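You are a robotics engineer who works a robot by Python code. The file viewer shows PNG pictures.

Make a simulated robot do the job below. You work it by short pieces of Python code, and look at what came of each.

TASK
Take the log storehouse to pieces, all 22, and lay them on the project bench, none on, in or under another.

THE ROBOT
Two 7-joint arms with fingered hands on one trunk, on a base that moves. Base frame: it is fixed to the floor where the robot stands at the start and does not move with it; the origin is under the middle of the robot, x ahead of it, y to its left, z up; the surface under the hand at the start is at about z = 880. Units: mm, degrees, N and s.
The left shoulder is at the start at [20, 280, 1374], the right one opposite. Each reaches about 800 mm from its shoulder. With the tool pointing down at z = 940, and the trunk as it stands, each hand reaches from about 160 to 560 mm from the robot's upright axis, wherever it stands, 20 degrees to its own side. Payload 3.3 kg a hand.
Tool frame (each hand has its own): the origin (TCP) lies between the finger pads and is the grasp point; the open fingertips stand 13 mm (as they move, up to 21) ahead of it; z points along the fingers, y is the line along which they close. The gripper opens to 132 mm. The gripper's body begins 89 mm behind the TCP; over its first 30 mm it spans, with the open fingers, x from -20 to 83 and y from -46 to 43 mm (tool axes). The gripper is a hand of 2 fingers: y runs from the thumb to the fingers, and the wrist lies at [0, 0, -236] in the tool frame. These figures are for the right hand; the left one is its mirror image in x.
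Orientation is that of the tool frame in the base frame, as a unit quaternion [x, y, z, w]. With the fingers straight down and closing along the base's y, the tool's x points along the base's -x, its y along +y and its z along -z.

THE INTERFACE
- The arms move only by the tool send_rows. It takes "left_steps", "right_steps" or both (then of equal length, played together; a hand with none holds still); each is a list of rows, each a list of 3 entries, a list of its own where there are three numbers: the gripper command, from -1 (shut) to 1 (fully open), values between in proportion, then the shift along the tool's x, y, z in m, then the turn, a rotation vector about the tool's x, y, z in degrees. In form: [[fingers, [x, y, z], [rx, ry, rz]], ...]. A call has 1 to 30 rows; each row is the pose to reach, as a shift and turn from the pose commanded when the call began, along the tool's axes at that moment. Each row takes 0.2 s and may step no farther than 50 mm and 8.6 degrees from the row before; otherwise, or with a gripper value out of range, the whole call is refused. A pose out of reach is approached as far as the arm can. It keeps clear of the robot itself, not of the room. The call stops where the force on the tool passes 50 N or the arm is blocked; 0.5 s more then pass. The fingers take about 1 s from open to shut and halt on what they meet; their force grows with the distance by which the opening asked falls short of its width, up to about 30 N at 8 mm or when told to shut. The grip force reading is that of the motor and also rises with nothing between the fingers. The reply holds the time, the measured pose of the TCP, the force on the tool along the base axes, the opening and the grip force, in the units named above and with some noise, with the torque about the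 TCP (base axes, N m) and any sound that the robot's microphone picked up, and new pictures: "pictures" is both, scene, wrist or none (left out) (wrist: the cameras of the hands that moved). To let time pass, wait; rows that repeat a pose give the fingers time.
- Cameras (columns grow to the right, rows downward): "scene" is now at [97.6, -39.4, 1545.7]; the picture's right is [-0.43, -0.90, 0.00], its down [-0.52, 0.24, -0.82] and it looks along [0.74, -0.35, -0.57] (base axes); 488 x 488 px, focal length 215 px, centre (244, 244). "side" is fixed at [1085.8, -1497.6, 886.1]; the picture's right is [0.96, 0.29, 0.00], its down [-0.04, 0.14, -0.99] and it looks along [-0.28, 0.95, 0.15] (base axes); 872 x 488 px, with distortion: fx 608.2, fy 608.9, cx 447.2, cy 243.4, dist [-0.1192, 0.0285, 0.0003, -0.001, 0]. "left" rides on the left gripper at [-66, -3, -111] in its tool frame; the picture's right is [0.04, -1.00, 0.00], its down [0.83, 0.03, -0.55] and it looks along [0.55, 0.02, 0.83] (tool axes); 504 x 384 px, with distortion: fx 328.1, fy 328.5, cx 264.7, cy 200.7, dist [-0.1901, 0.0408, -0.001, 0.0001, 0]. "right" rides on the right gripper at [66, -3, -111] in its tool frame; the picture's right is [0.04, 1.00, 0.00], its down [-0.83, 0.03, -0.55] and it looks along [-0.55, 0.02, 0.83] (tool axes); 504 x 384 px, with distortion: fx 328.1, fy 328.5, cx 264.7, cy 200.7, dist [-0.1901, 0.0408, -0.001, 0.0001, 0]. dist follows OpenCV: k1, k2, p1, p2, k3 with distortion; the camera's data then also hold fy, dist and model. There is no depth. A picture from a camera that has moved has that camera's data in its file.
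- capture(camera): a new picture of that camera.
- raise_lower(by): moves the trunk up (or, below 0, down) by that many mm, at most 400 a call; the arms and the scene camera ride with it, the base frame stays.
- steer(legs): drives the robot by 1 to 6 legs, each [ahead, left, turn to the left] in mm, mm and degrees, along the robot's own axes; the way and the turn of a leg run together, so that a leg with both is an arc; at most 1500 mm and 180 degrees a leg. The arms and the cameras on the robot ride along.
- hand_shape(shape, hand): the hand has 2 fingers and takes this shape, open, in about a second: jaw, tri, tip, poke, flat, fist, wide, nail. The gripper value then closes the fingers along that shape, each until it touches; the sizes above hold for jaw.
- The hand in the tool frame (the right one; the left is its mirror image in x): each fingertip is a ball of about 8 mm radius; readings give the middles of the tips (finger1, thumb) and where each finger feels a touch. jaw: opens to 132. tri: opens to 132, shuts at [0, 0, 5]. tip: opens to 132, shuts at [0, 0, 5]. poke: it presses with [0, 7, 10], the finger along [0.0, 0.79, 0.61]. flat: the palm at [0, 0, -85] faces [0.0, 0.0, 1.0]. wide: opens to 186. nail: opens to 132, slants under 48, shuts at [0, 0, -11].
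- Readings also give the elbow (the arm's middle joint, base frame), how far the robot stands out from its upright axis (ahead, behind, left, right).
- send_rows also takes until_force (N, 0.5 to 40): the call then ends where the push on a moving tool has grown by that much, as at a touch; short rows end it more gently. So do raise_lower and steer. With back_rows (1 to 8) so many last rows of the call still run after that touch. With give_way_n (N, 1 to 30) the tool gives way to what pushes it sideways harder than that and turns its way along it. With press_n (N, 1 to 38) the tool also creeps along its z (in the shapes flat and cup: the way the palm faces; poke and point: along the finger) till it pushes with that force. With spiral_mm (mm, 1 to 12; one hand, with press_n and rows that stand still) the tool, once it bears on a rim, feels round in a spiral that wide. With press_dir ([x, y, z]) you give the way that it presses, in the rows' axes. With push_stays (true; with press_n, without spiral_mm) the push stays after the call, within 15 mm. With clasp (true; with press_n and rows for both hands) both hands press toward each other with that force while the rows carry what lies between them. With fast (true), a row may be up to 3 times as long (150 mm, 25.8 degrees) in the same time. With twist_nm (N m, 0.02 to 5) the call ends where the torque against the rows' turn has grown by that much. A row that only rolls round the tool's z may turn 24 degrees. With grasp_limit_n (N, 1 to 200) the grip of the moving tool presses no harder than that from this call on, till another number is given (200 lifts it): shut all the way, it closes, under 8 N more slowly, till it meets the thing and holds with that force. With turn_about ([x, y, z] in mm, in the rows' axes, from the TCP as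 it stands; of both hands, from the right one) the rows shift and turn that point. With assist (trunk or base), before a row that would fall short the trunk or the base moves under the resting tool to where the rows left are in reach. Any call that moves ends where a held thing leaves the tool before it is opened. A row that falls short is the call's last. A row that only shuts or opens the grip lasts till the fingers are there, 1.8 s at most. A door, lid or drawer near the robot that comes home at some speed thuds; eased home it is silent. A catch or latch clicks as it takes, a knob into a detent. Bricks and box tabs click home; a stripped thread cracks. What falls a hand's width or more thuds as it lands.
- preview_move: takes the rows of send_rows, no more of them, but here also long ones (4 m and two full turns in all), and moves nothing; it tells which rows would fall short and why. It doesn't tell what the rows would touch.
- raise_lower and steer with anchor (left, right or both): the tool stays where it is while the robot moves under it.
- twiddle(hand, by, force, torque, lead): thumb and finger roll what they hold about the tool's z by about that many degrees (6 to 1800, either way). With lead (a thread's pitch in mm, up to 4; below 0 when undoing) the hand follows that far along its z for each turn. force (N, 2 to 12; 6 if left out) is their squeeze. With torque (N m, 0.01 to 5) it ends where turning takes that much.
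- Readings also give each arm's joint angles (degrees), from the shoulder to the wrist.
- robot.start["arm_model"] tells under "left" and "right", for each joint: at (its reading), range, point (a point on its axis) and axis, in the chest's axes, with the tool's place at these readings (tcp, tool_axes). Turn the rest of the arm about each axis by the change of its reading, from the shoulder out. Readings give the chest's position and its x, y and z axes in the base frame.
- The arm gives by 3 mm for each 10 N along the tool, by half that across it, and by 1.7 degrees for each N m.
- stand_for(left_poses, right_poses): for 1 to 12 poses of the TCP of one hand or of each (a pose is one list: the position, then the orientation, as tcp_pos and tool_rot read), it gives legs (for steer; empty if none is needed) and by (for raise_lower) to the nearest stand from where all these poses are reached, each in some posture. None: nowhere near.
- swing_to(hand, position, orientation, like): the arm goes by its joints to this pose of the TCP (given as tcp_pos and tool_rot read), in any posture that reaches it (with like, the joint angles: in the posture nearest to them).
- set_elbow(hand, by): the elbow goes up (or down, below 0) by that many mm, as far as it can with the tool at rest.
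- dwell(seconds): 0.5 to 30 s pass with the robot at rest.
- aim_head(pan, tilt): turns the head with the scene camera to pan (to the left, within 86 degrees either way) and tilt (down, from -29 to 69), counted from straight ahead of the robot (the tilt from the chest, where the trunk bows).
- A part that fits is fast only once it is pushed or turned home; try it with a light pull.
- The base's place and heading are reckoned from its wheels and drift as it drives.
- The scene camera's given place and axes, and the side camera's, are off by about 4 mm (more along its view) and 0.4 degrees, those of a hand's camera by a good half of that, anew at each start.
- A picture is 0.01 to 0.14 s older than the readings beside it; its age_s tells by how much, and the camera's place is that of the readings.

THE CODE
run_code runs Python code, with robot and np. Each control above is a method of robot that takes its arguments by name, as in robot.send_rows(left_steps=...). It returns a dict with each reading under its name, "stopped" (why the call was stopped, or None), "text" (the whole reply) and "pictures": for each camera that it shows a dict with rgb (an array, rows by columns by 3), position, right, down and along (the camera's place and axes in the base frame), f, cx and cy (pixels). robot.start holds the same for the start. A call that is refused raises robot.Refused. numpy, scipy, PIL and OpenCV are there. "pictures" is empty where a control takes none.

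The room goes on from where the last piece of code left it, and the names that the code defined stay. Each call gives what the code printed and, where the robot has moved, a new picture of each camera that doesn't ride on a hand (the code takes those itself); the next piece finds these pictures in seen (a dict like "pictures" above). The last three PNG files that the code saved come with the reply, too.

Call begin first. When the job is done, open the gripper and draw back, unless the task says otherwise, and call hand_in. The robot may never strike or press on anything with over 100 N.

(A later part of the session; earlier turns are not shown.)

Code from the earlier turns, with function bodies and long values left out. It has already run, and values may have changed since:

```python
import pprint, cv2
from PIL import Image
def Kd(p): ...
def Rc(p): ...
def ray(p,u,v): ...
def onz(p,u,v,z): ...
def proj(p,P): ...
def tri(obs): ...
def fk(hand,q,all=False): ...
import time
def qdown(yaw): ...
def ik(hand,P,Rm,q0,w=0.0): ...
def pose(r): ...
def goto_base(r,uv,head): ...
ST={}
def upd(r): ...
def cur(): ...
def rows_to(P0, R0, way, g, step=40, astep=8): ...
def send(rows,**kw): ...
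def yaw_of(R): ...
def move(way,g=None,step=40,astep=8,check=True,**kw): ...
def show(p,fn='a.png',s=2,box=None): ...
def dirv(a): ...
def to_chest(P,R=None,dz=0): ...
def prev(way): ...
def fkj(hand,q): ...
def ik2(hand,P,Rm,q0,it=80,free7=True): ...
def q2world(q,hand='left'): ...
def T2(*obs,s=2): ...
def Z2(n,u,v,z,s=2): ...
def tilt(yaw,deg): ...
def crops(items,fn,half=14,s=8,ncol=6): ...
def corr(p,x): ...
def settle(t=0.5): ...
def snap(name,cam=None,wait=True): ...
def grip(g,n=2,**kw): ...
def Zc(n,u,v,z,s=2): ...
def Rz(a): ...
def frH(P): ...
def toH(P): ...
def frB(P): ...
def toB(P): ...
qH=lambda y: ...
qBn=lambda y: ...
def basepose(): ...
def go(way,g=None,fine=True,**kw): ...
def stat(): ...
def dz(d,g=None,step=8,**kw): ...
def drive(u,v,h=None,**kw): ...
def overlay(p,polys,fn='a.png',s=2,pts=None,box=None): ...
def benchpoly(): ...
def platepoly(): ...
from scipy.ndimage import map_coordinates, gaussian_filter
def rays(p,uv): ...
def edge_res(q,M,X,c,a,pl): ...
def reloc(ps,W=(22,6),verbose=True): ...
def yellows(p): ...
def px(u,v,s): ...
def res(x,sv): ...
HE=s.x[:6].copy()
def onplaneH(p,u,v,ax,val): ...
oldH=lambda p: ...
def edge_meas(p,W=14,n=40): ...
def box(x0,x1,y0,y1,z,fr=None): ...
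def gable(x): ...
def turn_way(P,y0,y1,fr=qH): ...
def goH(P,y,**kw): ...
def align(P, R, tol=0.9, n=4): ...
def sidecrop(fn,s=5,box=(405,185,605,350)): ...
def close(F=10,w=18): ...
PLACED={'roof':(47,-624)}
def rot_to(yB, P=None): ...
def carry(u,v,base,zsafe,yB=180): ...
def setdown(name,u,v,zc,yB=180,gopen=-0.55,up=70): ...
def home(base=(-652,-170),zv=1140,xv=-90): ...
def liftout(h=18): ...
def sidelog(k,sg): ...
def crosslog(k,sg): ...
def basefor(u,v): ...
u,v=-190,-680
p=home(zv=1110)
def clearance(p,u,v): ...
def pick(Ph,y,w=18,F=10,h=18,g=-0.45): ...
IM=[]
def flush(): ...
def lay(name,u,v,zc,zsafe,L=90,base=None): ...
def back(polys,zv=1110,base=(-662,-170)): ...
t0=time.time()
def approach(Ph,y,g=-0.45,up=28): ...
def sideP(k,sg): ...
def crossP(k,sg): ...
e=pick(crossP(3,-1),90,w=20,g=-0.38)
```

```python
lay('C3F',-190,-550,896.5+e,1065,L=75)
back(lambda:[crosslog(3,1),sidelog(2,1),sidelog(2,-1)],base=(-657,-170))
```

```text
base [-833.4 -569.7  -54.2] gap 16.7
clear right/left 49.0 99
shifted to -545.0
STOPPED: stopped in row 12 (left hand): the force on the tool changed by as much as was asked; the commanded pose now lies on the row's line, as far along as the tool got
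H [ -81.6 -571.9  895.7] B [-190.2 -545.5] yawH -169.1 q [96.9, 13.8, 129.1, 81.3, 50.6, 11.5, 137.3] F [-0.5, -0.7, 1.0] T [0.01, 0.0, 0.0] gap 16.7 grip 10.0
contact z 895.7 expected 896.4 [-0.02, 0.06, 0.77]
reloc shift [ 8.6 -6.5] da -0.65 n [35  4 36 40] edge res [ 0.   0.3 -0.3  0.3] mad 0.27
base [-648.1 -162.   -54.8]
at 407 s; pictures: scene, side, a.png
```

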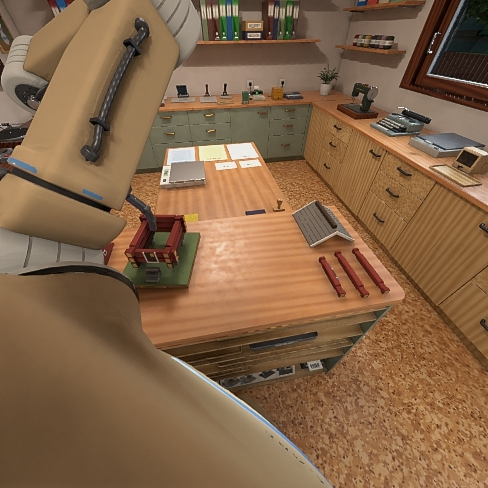

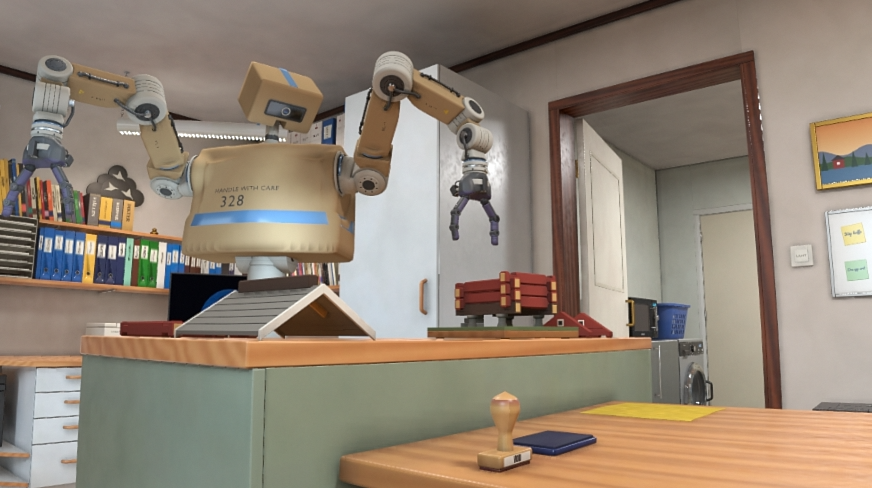

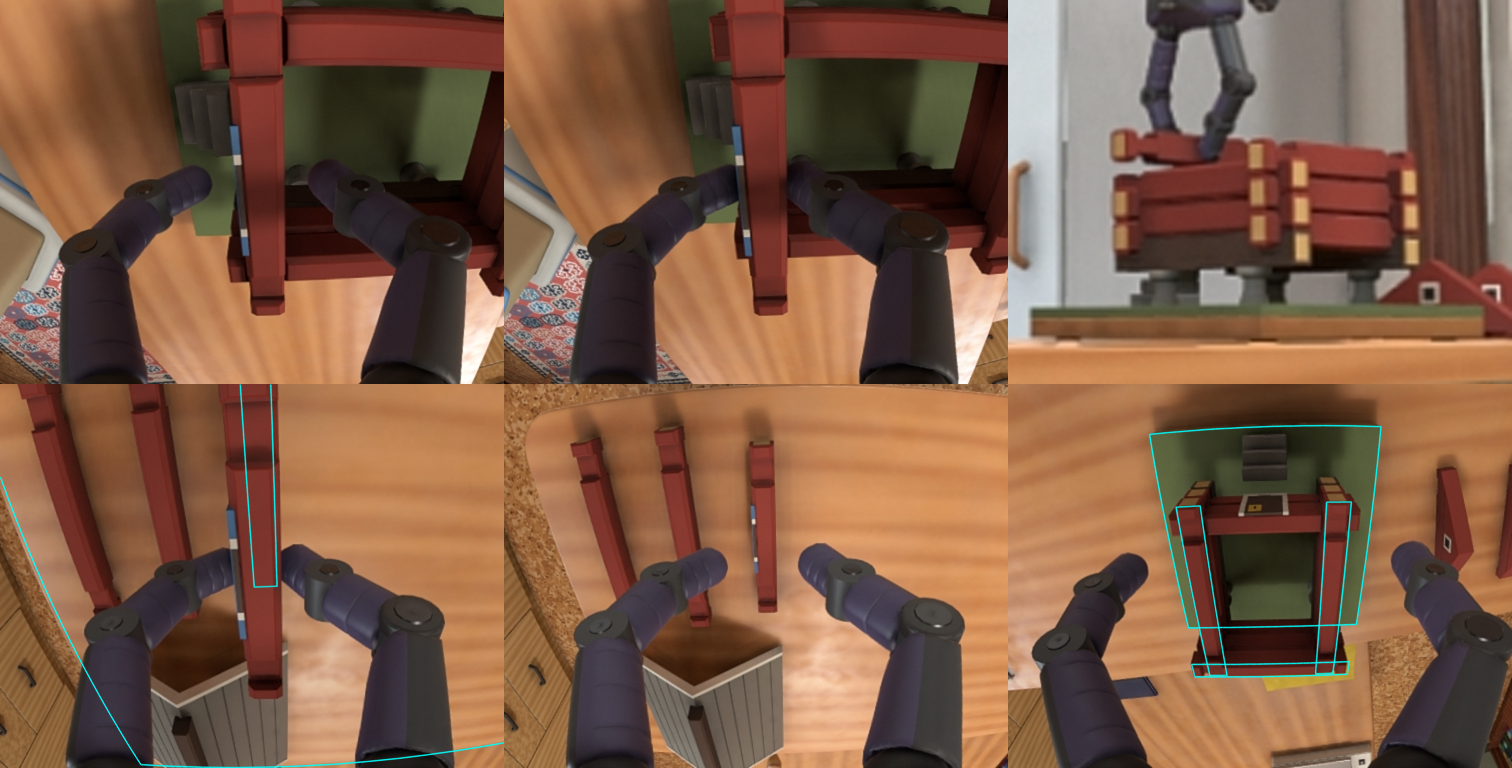

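```python
e=pick(crossP(3,1),90)
lay('C3B',-190,-482,896+e,1060,L=75)
back(lambda:[sidelog(2,1),sidelog(2,-1)],base=(-660,-170))
```

```text
align err [ 0.4 -0.4  1. ]
H [  69.5    0.4 1007.2] B [ 68.3 -13. ] yawH 89.8 q [109.2, 35.7, 112.1, 64.4, 65.8, 27.4, 30.5] F [-0.3, 0.0, -0.5] T [0.02, 0.02, 0.03] gap 17.9 grip 10.0
[[0.5, 14.6, 4.4], [0.3, -15.3, 3.8]] mean F [0.4, -0.34, 0.12]
lifted [  68.8   -1.7 1024.5] gap 17.7 mean F [-0.05, -0.1, -0.26]
base [-824.5 -499.5  -55. ] gap 16.3
clear right/left 46.0 99
shifted to -474.0
STOPPED: stopped in row 12 (left hand): the force on the tool changed by as much as was asked; the commanded pose now lies on the row's line, as far along as the tool got
H [ -96.9 -500.9  898.3] B [-191.5 -472.8] yawH -168.9 q [99.8, 14.2, 129.6, 85.9, 48.6, 11.7, 133.5] F [0.6, -0.2, 0.3] T [-0.02, 0.0, 0.03] gap 16.2 grip 10.1
contact z 898.3 expected 897.0 [-0.16, -0.07, 1.02]
reloc shift [ 0.7 -0.5] da -0.32 n [36  5 36 40] edge res [ 0.1 -0.4  0.1 -0.1] mad 0.12
base [-660.8 -168.   -54.7]
at 460 s; pictures: scene, side, a.png
```

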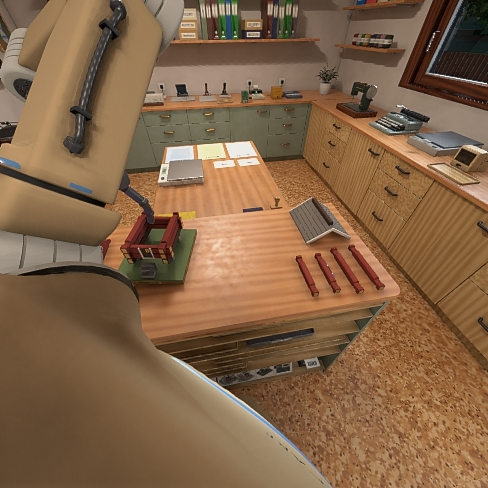

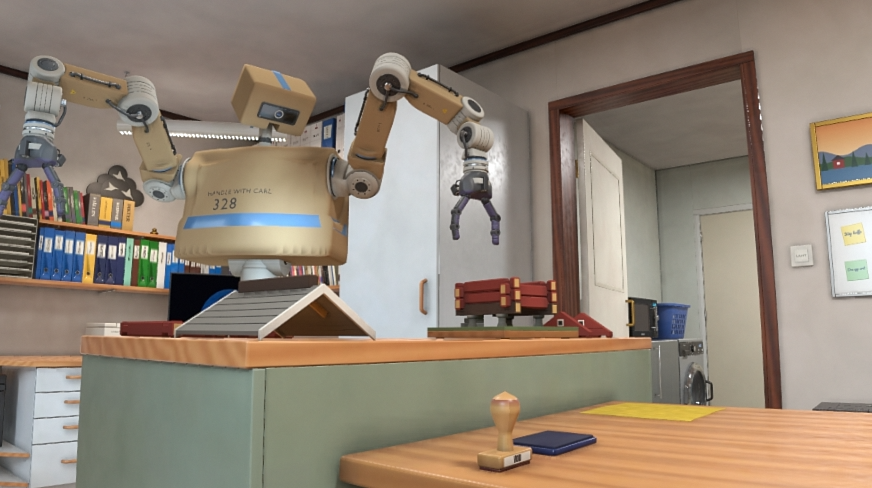

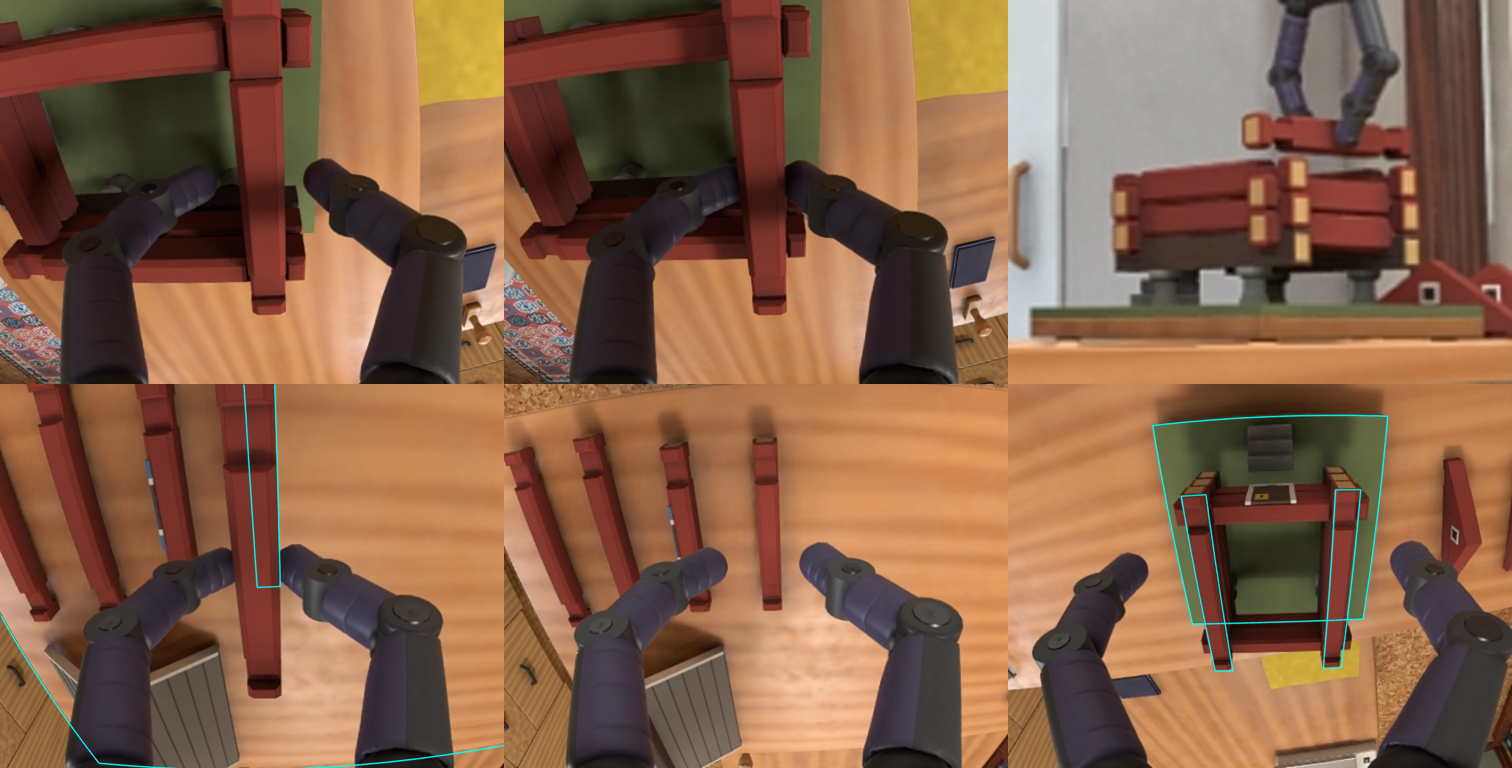

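```python
def lay(name,u,v,zc,zsafe,L=90,base=None):
    carry(u,v,base or basefor(u,v),zsafe)
    if ST['left_finger_gap']<12: raise RuntimeError('lost it')
    go([(frB([u,v,cur()[0][2]]),qBn(180)),(frB([u,v,985]),qBn(180))],fine=False)
    p=snap('x'); cr,cl=clearance(p,u,v); print('clear right/left',cr,cl)
    IM.append(overlay(p,[benchpoly(),box(u-L,u+L,v-9,v+9,880,frB)],None,1)); flush()
    if 30<cr<46 and cl>50+(47-cr): v+=47-cr; print('shifted to',v)
    elif min(cr,cl)<42: raise RuntimeError('too tight')
    setdown(name,u,v,zc,up=60)
    go([(frB([u-45,v,1030]),qBn(180))],fine=False)
    IM.append(snap('x')['rgb']); flush()
e=pick(sideP(2,-1),180)
lay('S2R',-190,-410,896+e,1050)
back(lambda:[sidelog(2,1),crosslog(2,1),crosslog(2,-1)],base=(-660,-170))
```

```text
align err [-0.7  0.5 -1.4]
H [  0.6 -55.3 992.8] B [-10.1 -54.4] yawH -179.9 q [115.4, 22.8, 115.7, 92.6, 53.7, 21.5, 106.9] F [-1.3, -0.2, -0.7] T [-0.04, 0.0, 0.01] gap 15.9 grip 9.7
[[-0.6, 14.7, 5.6], [-0.4, -15.5, 4.2]] mean F [-0.16, -0.03, -0.12]
lifted [   1.6  -56.8 1011.4] gap 15.9 mean F [-0.1, 0.13, -0.15]
base [-828.5 -435.6  -54.8] gap 15.9
clear right/left 51.0 99
STOPPED: stopped in row 12 (left hand): the force on the tool changed by as much as was asked; the commanded pose now lies on the row's line, as far along as the tool got
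H [-110.2 -438.2  894.2] B [-192.5 -408.8] yawH -168.9 q [97.4, 14.6, 128.5, 82.6, 50.6, 11.4, 135.7] F [-0.1, 1.1, 0.6] T [-0.02, -0.03, 0.01] gap 16.2 grip 10.2
contact z 894.2 expected 894.6 [0.01, 0.4, 0.89]
reloc shift [ 5.6 -6.2] da -0.40 n [35  6 35 40] edge res [ 0.  -0.  -0.1  0.1] mad 0.11
base [-667.8 -167.4  -54.5]
at 505 s; pictures: scene, side, a.png
```

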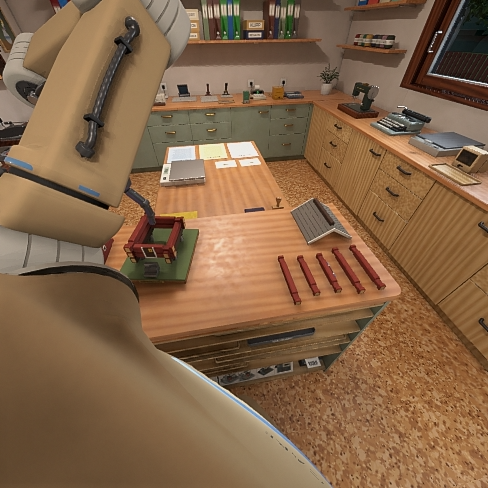

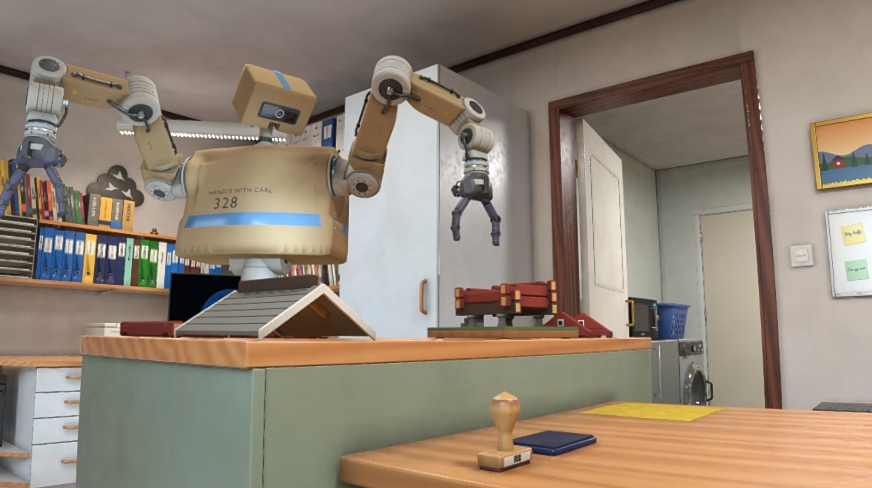

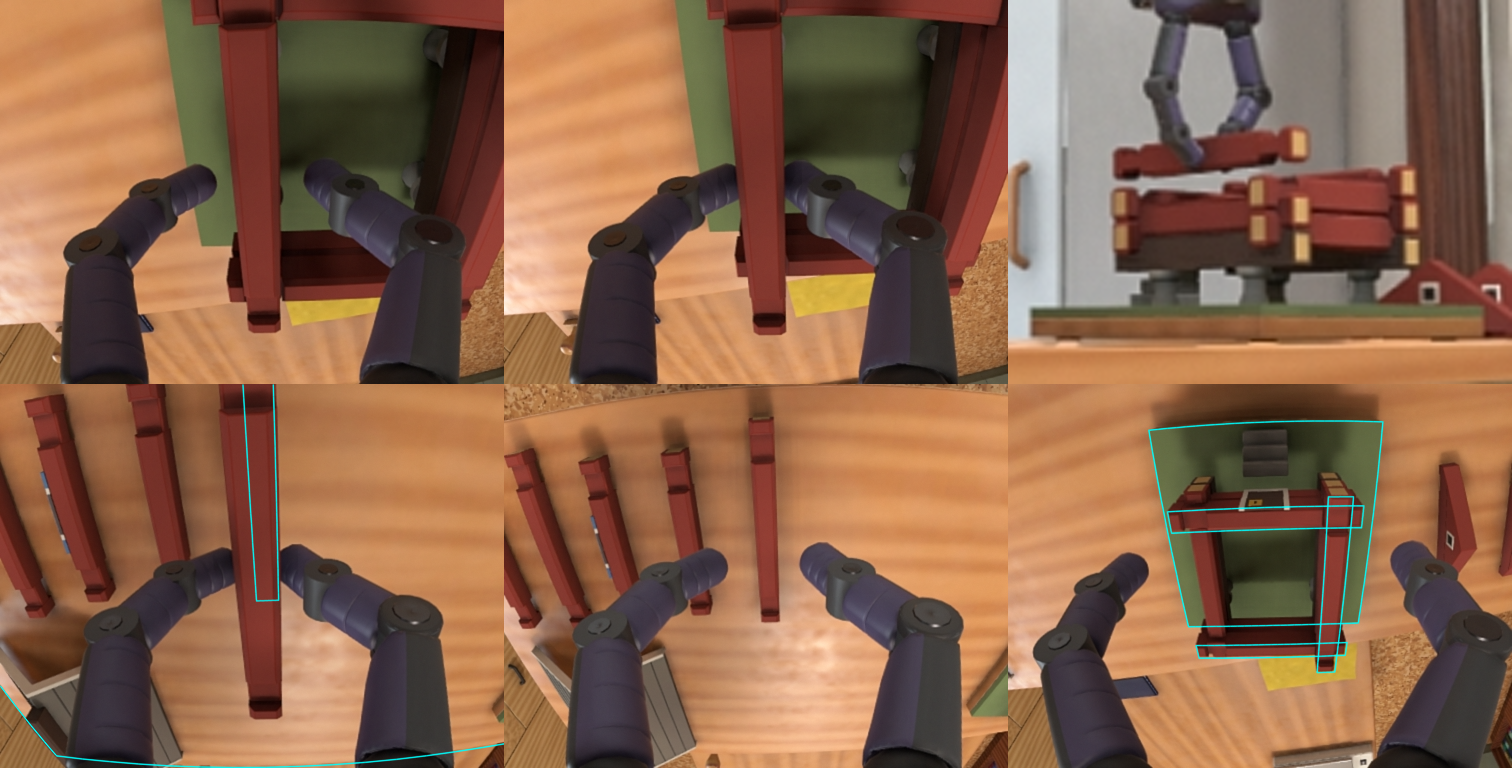

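```python
e=pick(sideP(2,1),180)
lay('S2L',-190,-346,896+e,1050)
back(lambda:[crosslog(2,1),crosslog(2,-1)],base=(-658,-170))
```

```text
align err [-0.4 -0.8  0. ]
H [  0.5  54.1 994.4] B [10.9 53. ] yawH 179.7 q [116.2, 39.2, 110.2, 80.8, 56.1, 24.6, 98.9] F [-0.5, 0.2, -0.2] T [0.02, 0.05, -0.02] gap 16.8 grip 10.0
[[-0.3, 14.3, 4.2], [-0.1, -14.7, 3.2]] mean F [0.09, -0.02, 0.07]
lifted [   0.    54.3 1011.9] gap 15.1 mean F [0.05, 0.16, -0.46]
base [-822.2 -370.   -54.9] gap 16.0
clear right/left 48.0 99
STOPPED: stopped in row 11 (left hand): the force on the tool changed by as much as was asked; the commanded pose now lies on the row's line, as far along as the tool got
H [-121.3 -376.5  894.9] B [-191.5 -346.2] yawH -169.3 q [99.6, 13.5, 131.2, 85.8, 46.8, 11.8, 133.6] F [0.3, -0.4, 1.1] T [0.0, -0.03, 0.03] gap 18.5 grip 10.0
contact z 894.9 expected 896.0 [-0.18, -0.13, 0.12]
reloc shift [-0.3 -4.8] da -0.17 n [35  6 35 40] edge res [ 0.1 -0.7  0.2 -0.1] mad 0.15
base [-655.8 -163.7  -54.9]
at 551 s; pictures: scene, side, a.png
```

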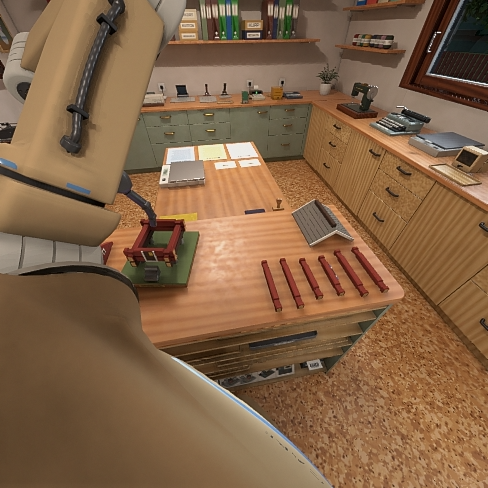

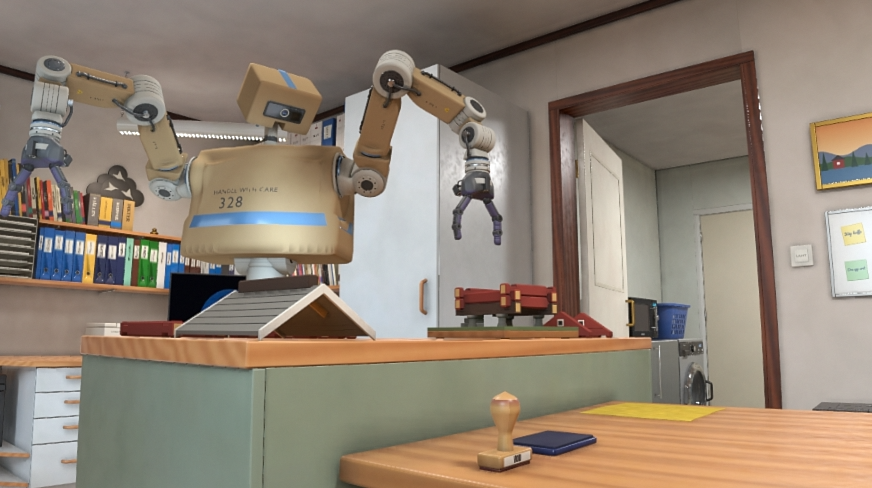

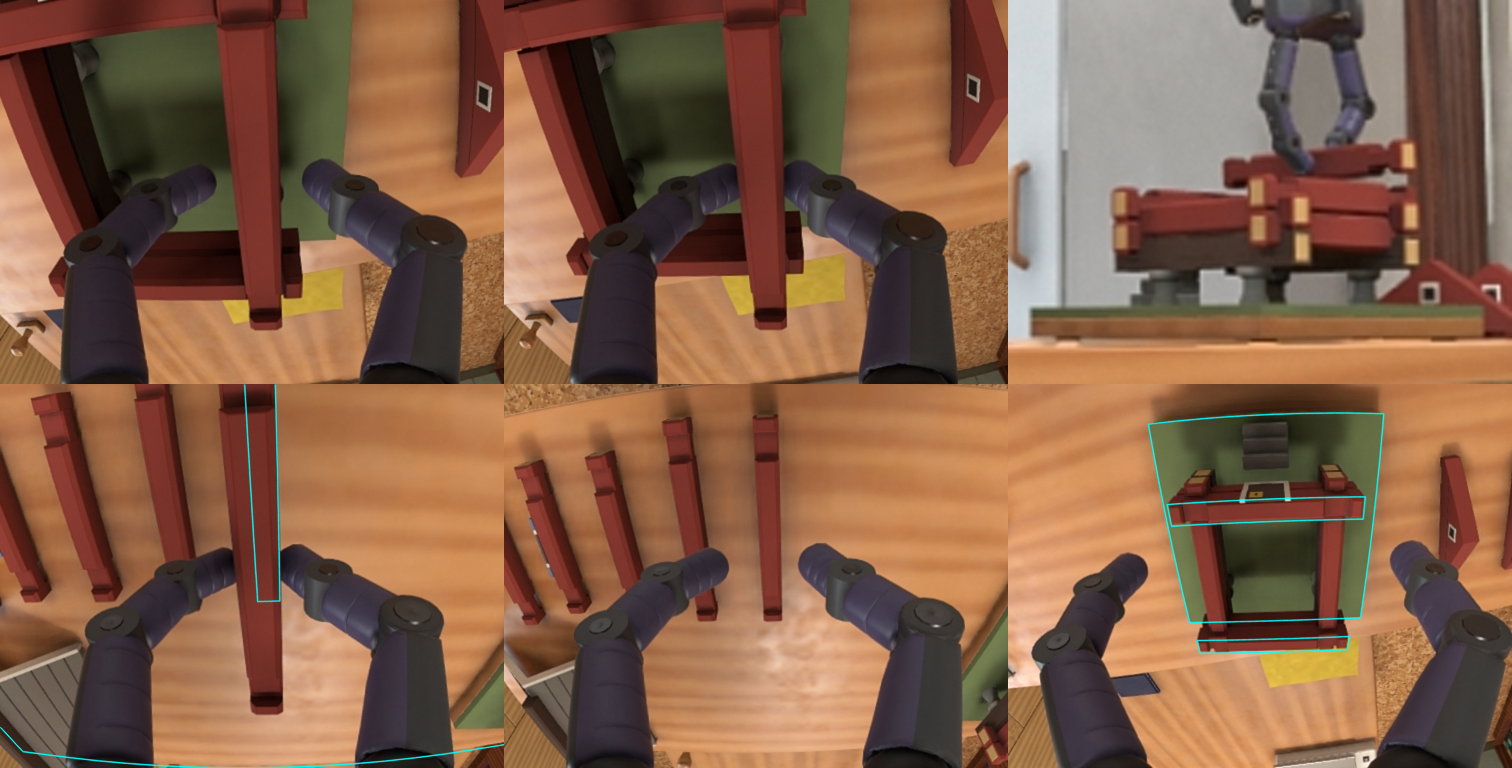

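```python
assert 'S2L' in PLACED and ST['left_finger_gap']>90
e=pick(crossP(2,-1),90,w=19,g=-0.4)
lay('C2F',35,-465,896+e,1045,L=75)
back(lambda:[crosslog(2,1),sidelog(1,1),sidelog(1,-1)],base=(-657,-170))
```

```text
align err [1.  0.3 0.4]
H [-70.3   1.  982.7] B [-68.8  14.5] yawH 89.9 q [109.0, 22.3, 106.8, 111.3, 61.9, 7.9, 0.7] F [0.2, -0.8, -0.2] T [0.01, -0.02, -0.02] gap 16.2 grip 10.3
[[0.5, 14.4, 5.1], [-0.2, -15.2, 4.4]] mean F [0.04, -0.15, 0.11]
lifted [ -70.7    0.5 1000.3] gap 16.2 mean F [0.13, -0.02, -0.4]
base [-652.4 -551.8  -54.7] gap 15.6
clear right/left 58.0 99
STOPPED: stopped in row 11 (left hand): the force on the tool changed by as much as was asked; the commanded pose now lies on the row's line, as far along as the tool got
H [ 123.6 -449.2  895.4] B [  34.8 -464.6] yawH -169.1 q [95.0, 30.1, 130.9, 65.7, 50.8, 20.3, 133.2] F [0.1, 0.3, -0.2] T [0.03, 0.01, 0.0] gap 16.7 grip 10.2
contact z 895.4 expected 896.4 [0.09, -0.14, -0.05]
reloc shift [-0.6  1.4] da -0.53 n [35  7 40 40] edge res [-0.   0.3 -0.3  0.3] mad 0.28
base [-658.4 -169.2  -55. ]
at 602 s; pictures: scene, side, a.png
```

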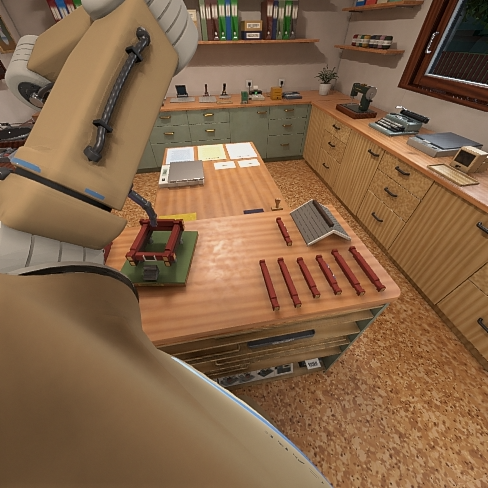

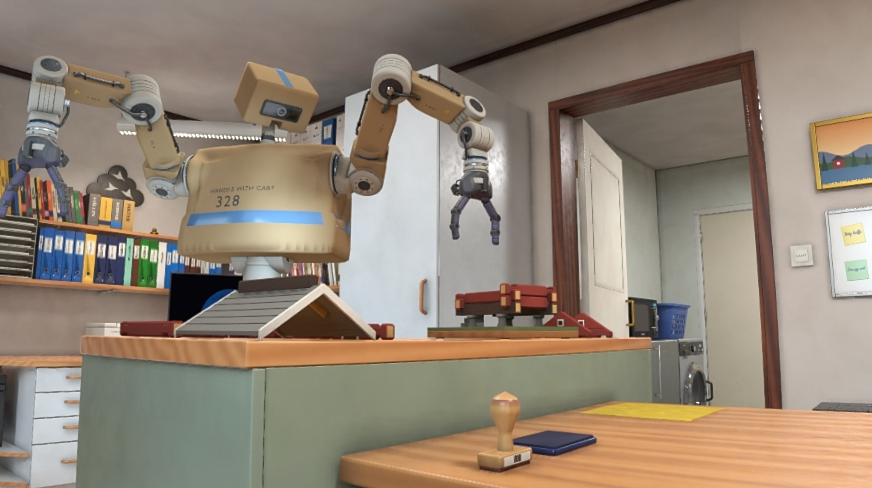

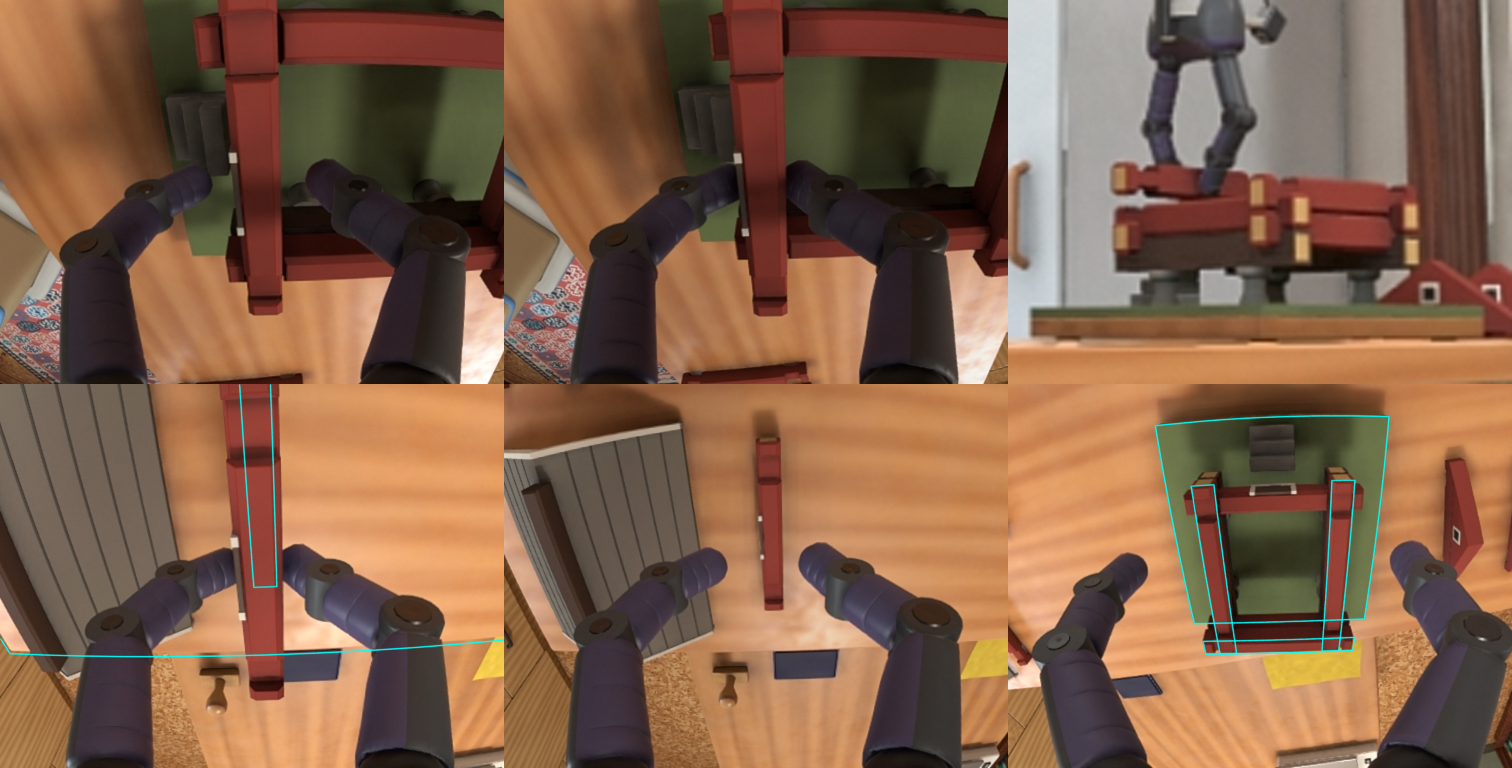

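```python
e=pick(crossP(2,1),90)
lay('C2B',35,-400,896+e,1035,L=75)
back(lambda:[sidelog(1,1),sidelog(1,-1)],base=(-658,-170))
```

```text
align err [-0.2 -0.5 -0.3]
H [ 69.4  -0.3 982.1] B [ 68.1 -13.6] yawH 89.7 q [104.3, 39.7, 116.3, 57.9, 64.6, 26.8, 32.2] F [0.3, -0.3, -0.1] T [-0.01, 0.01, -0.01] gap 17.0 grip 9.8
[[-0.2, 15.3, 3.7], [-0.1, -15.1, 4.0]] mean F [0.04, -0.23, -0.25]
lifted [ 69.5   0.5 998.5] gap 17.0 mean F [-0.02, -0.26, -0.13]
base [-665.3 -492.6  -54.8] gap 17.0
clear right/left 52.0 99
STOPPED: stopped in row 12 (left hand): the force on the tool changed by as much as was asked; the commanded pose now lies on the row's line, as far along as the tool got
H [ 113.  -387.5  895.7] B [  36.3 -402. ] yawH -168.8 q [92.9, 31.5, 131.5, 61.3, 51.7, 21.1, 135.5] F [-0.3, -0.2, 1.0] T [-0.02, -0.01, 0.02] gap 16.9 grip 9.9
contact z 895.7 expected 895.7 [0.51, 0.2, 1.19]
reloc shift [ 2.3 -5.1] da -0.30 n [31  6 40 40] edge res [ 0.  -0.3  0.  -0. ] mad 0.09
base [-652.5 -160.4  -55. ]
at 651 s; pictures: scene, side, a.png
```

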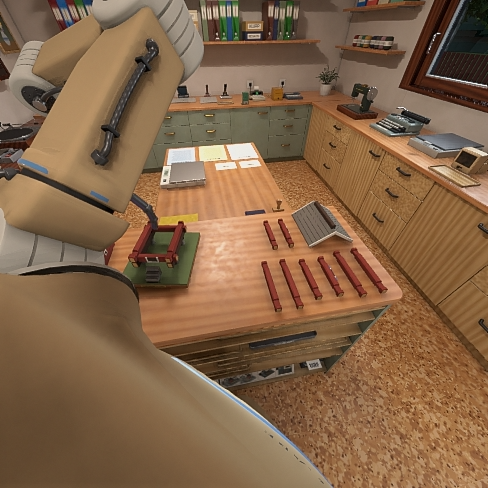

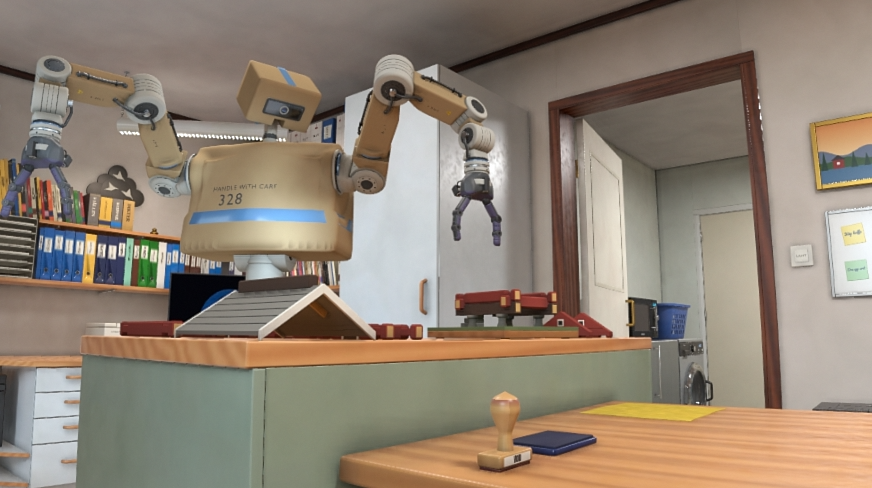

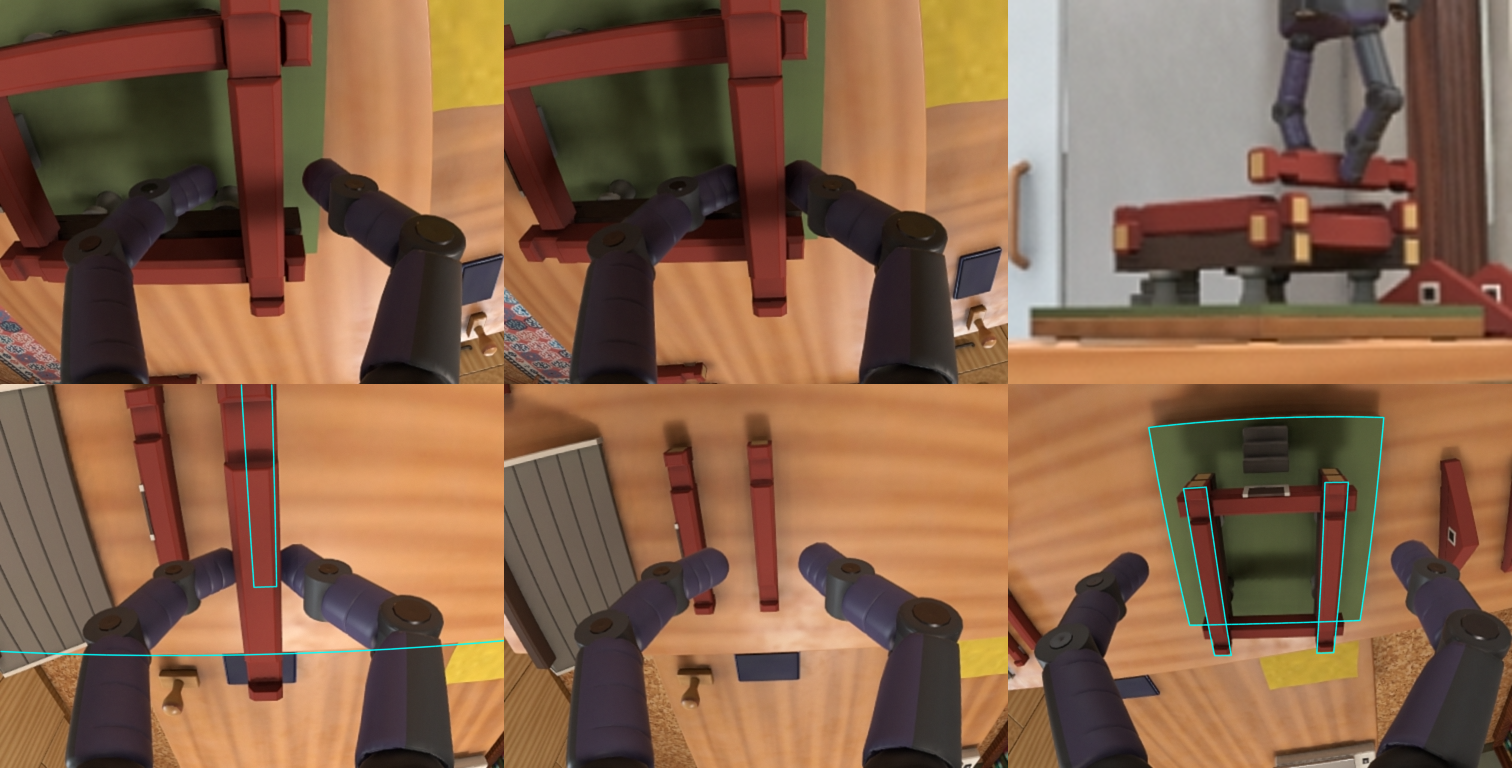

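```python
e=pick(sideP(1,-1),180)
lay('S1R',-190,-282,896+e,1025)
back(lambda:[sidelog(1,1),crosslog(1,1),crosslog(1,-1)],base=(-660,-170),zv=1090)
```

```text
align err [0.8 0.2 0.3]
H [ -0.7 -55.5 970.8] B [-11.4 -54.4] yawH -179.9 q [105.6, 19.7, 115.0, 91.9, 59.4, 13.2, 111.6] F [-0.7, 0.0, 0.2] T [-0.01, -0.01, 0.03] gap 18.1 grip 10.7
[[-0.3, 13.6, 4.3], [-0.7, -15.0, 3.1]] mean F [0.2, 0.49, 0.06]
lifted [  0.6 -55.8 989.5] gap 18.1 mean F [-0.02, -0.23, 0.01]
base [-823.1 -298.6  -55.3] gap 18.1
clear right/left 45.0 99
shifted to -280.0
STOPPED: stopped in row 11 (left hand): the force on the tool changed by as much as was asked; the commanded pose now lies on the row's line, as far along as the tool got
H [-132.4 -314.4  897.7] B [-190.5 -283. ] yawH -169.0 q [96.2, 13.2, 128.9, 82.6, 50.9, 10.0, 137.6] F [0.0, 1.1, 0.4] T [0.0, 0.02, -0.03] gap 18.5 grip 10.2
contact z 897.7 expected 896.3 [0.38, -0.03, 0.0]
reloc shift [-1.  -2.4] da -0.07 n [37  6 40 40] edge res [-0.1  0.6 -0.4  0.4] mad 0.39
base [-660.7 -168.   -55.2]
at 693 s; pictures: scene, side, a.png
```

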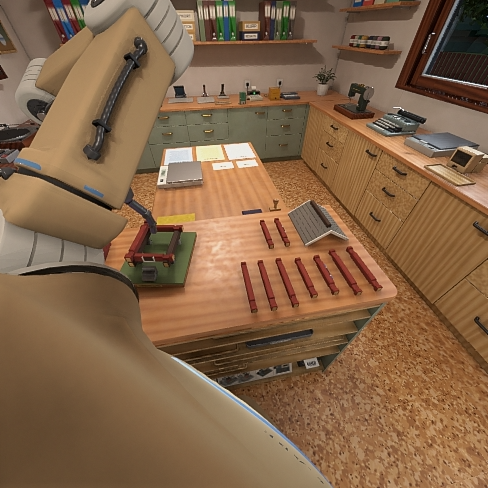

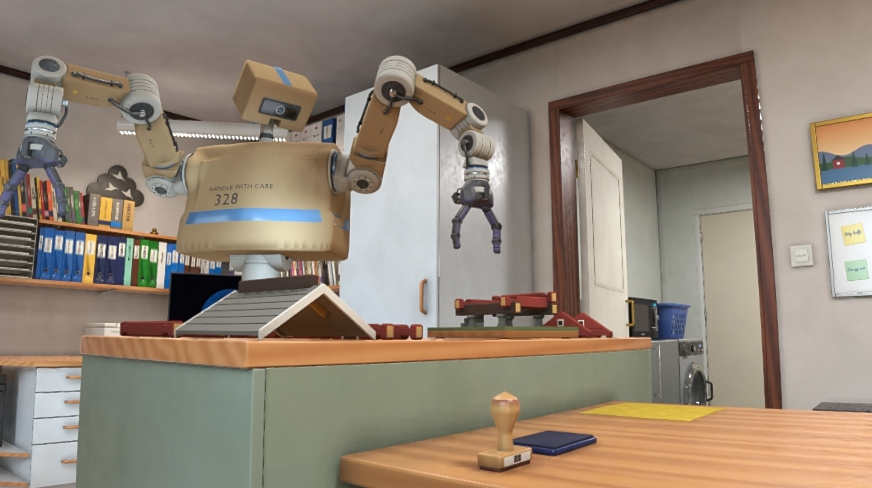

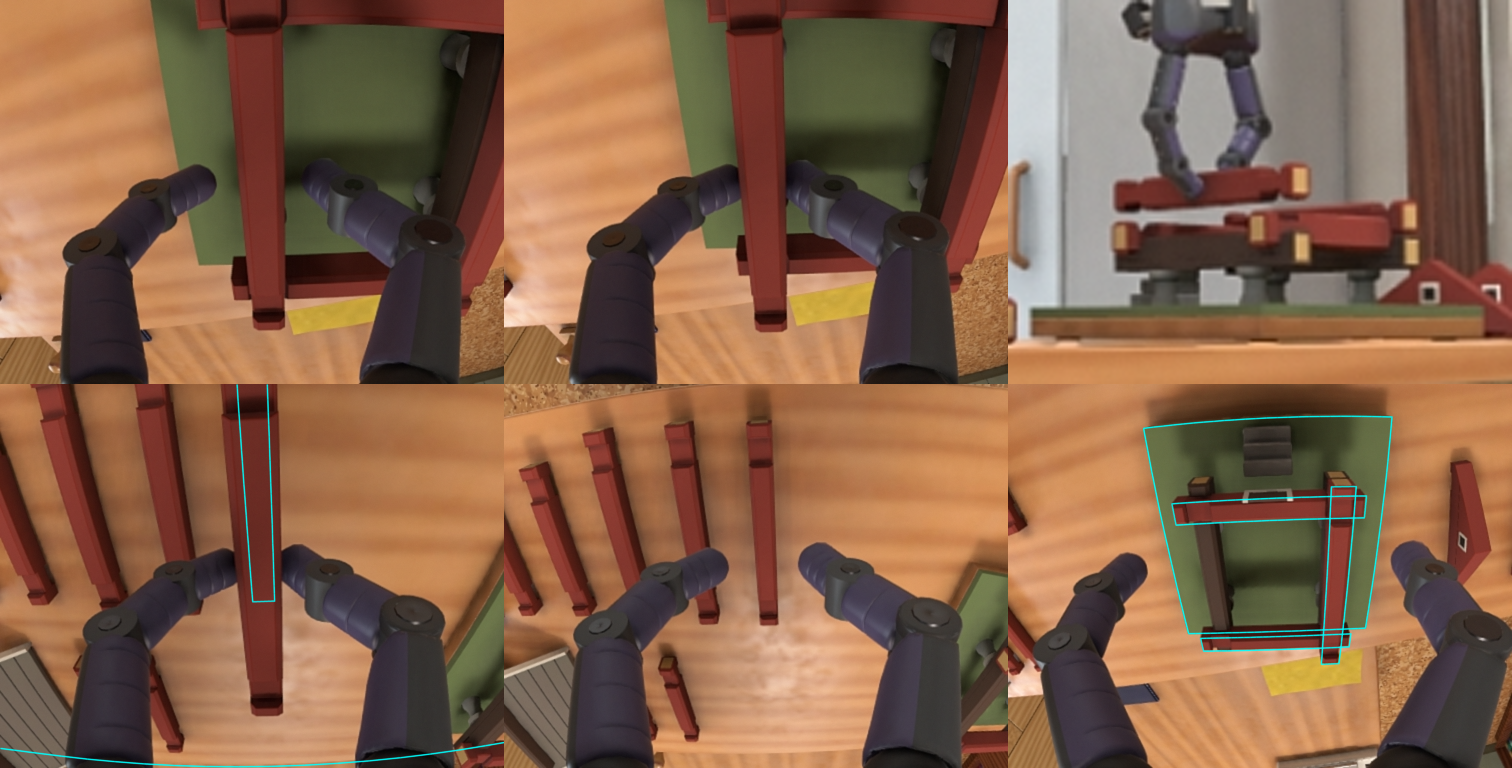

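```python
e=pick(sideP(1,1),180)
lay('S1L',-190,-218,896+e,1025)
back(lambda:[crosslog(1,1),crosslog(1,-1)],base=(-657,-170),zv=1090)
```

```text
align err [ 1.4  0.8 -1.4]
H [ -1.4  55.5 969. ] B [ 9.3 54.7] yawH -180.0 q [110.4, 41.1, 113.7, 81.2, 54.8, 20.4, 98.7] F [0.3, 0.3, -1.0] T [-0.01, -0.03, 0.0] gap 19.9 grip 9.9
[[0.1, 13.3, 2.2], [0.0, -15.6, 2.9]] mean F [-0.22, -0.32, 0.04]
lifted [ -1.8  55.9 988.1] gap 19.9 mean F [0.04, -0.02, -0.42]
base [-818.6 -238.1  -55.6] gap 19.8
clear right/left 51.0 99
STOPPED: stopped in row 11 (left hand): the force on the tool changed by as much as was asked; the commanded pose now lies on the row's line, as far along as the tool got
H [-145.9 -251.   894.3] B [-191.5 -218.2] yawH -168.8 q [95.9, 13.6, 130.8, 83.3, 48.2, 9.9, 136.8] F [0.9, -0.3, 1.4] T [-0.01, -0.02, 0.01] gap 18.0 grip 10.3
contact z 894.3 expected 894.6 [0.12, -0.49, 0.64]
reloc shift [ 1.  -1.9] da -0.26 n [35  8 40 40] edge res [-0.   0.3 -0.3  0.3] mad 0.32
base [-658.3 -167.4  -55.1]
at 737 s; pictures: scene, side, a.png
```

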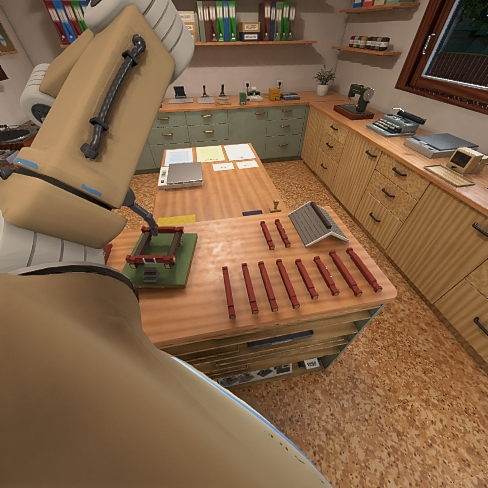

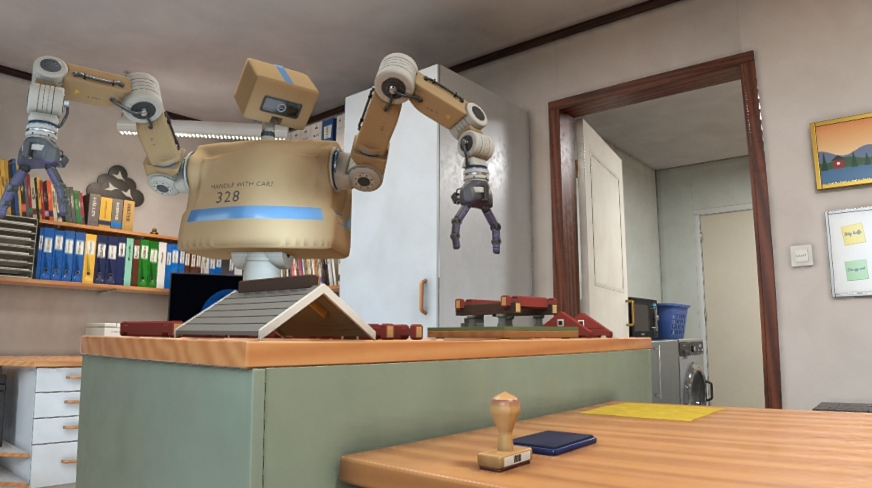

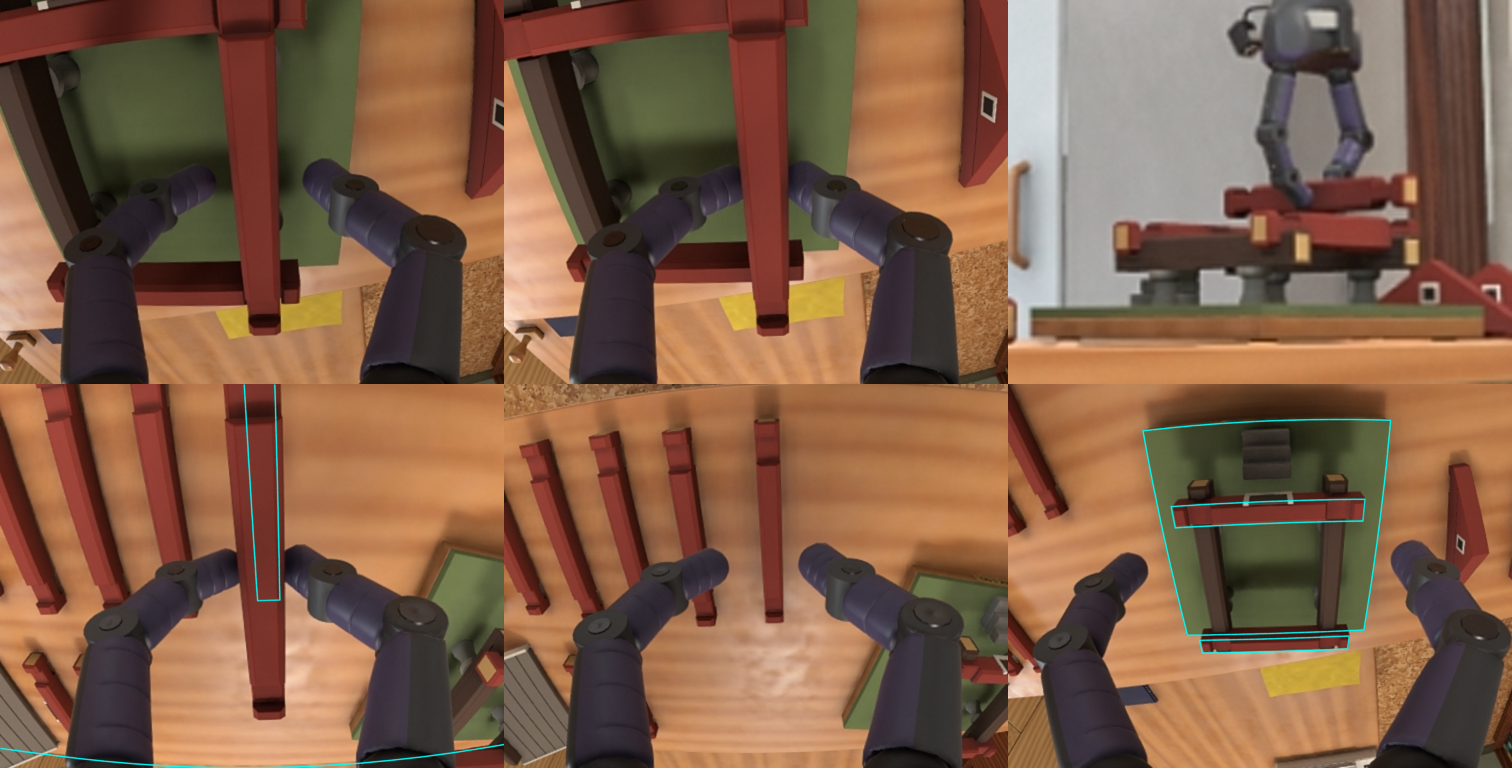

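```python
e=pick(crossP(1,-1),90,w=19,g=-0.42)
lay('C1F',35,-337,896+e,1015,L=75)
back(lambda:[crosslog(1,1),sidelog(0,1),sidelog(0,-1)],base=(-655,-170),zv=1090)
```

```text
align err [-0.5  0.   1. ]
H [-70.8  -0.5 959.5] B [-69.5  13.1] yawH 90.1 q [100.9, 25.4, 110.9, 106.2, 63.1, 2.1, 3.9] F [0.4, -0.8, 0.0] T [0.04, 0.01, 0.02] gap 18.3 grip 9.5
[[-0.3, 13.4, 3.8], [0.1, -15.7, 3.3]] mean F [-0.1, 0.13, 0.23]
lifted [-70.3  -0.8 976.8] gap 18.3 mean F [-0.02, 0.06, -0.55]
base [-663.2 -429.7  -55.2] gap 18.1
clear right/left 54.0 99
STOPPED: stopped in row 11 (left hand): the force on the tool changed by as much as was asked; the commanded pose now lies on the row's line, as far along as the tool got
H [ 100.1 -323.   896.5] B [  36.1 -336.2] yawH -169.4 q [96.4, 33.4, 132.7, 65.1, 48.8, 22.1, 129.9] F [-0.7, -0.1, 0.4] T [0.02, 0.0, 0.0] gap 17.6 grip 10.0
contact z 896.5 expected 897.0 [-0.55, 0.02, 0.47]
reloc shift [ 0.3 -2.9] da -0.29 n [38  8 40 40] edge res [ 0.1 -0.7  0.2 -0.2] mad 0.16
base [-650.4 -168.4  -55.2]
at 784 s; pictures: scene, side, a.png
```

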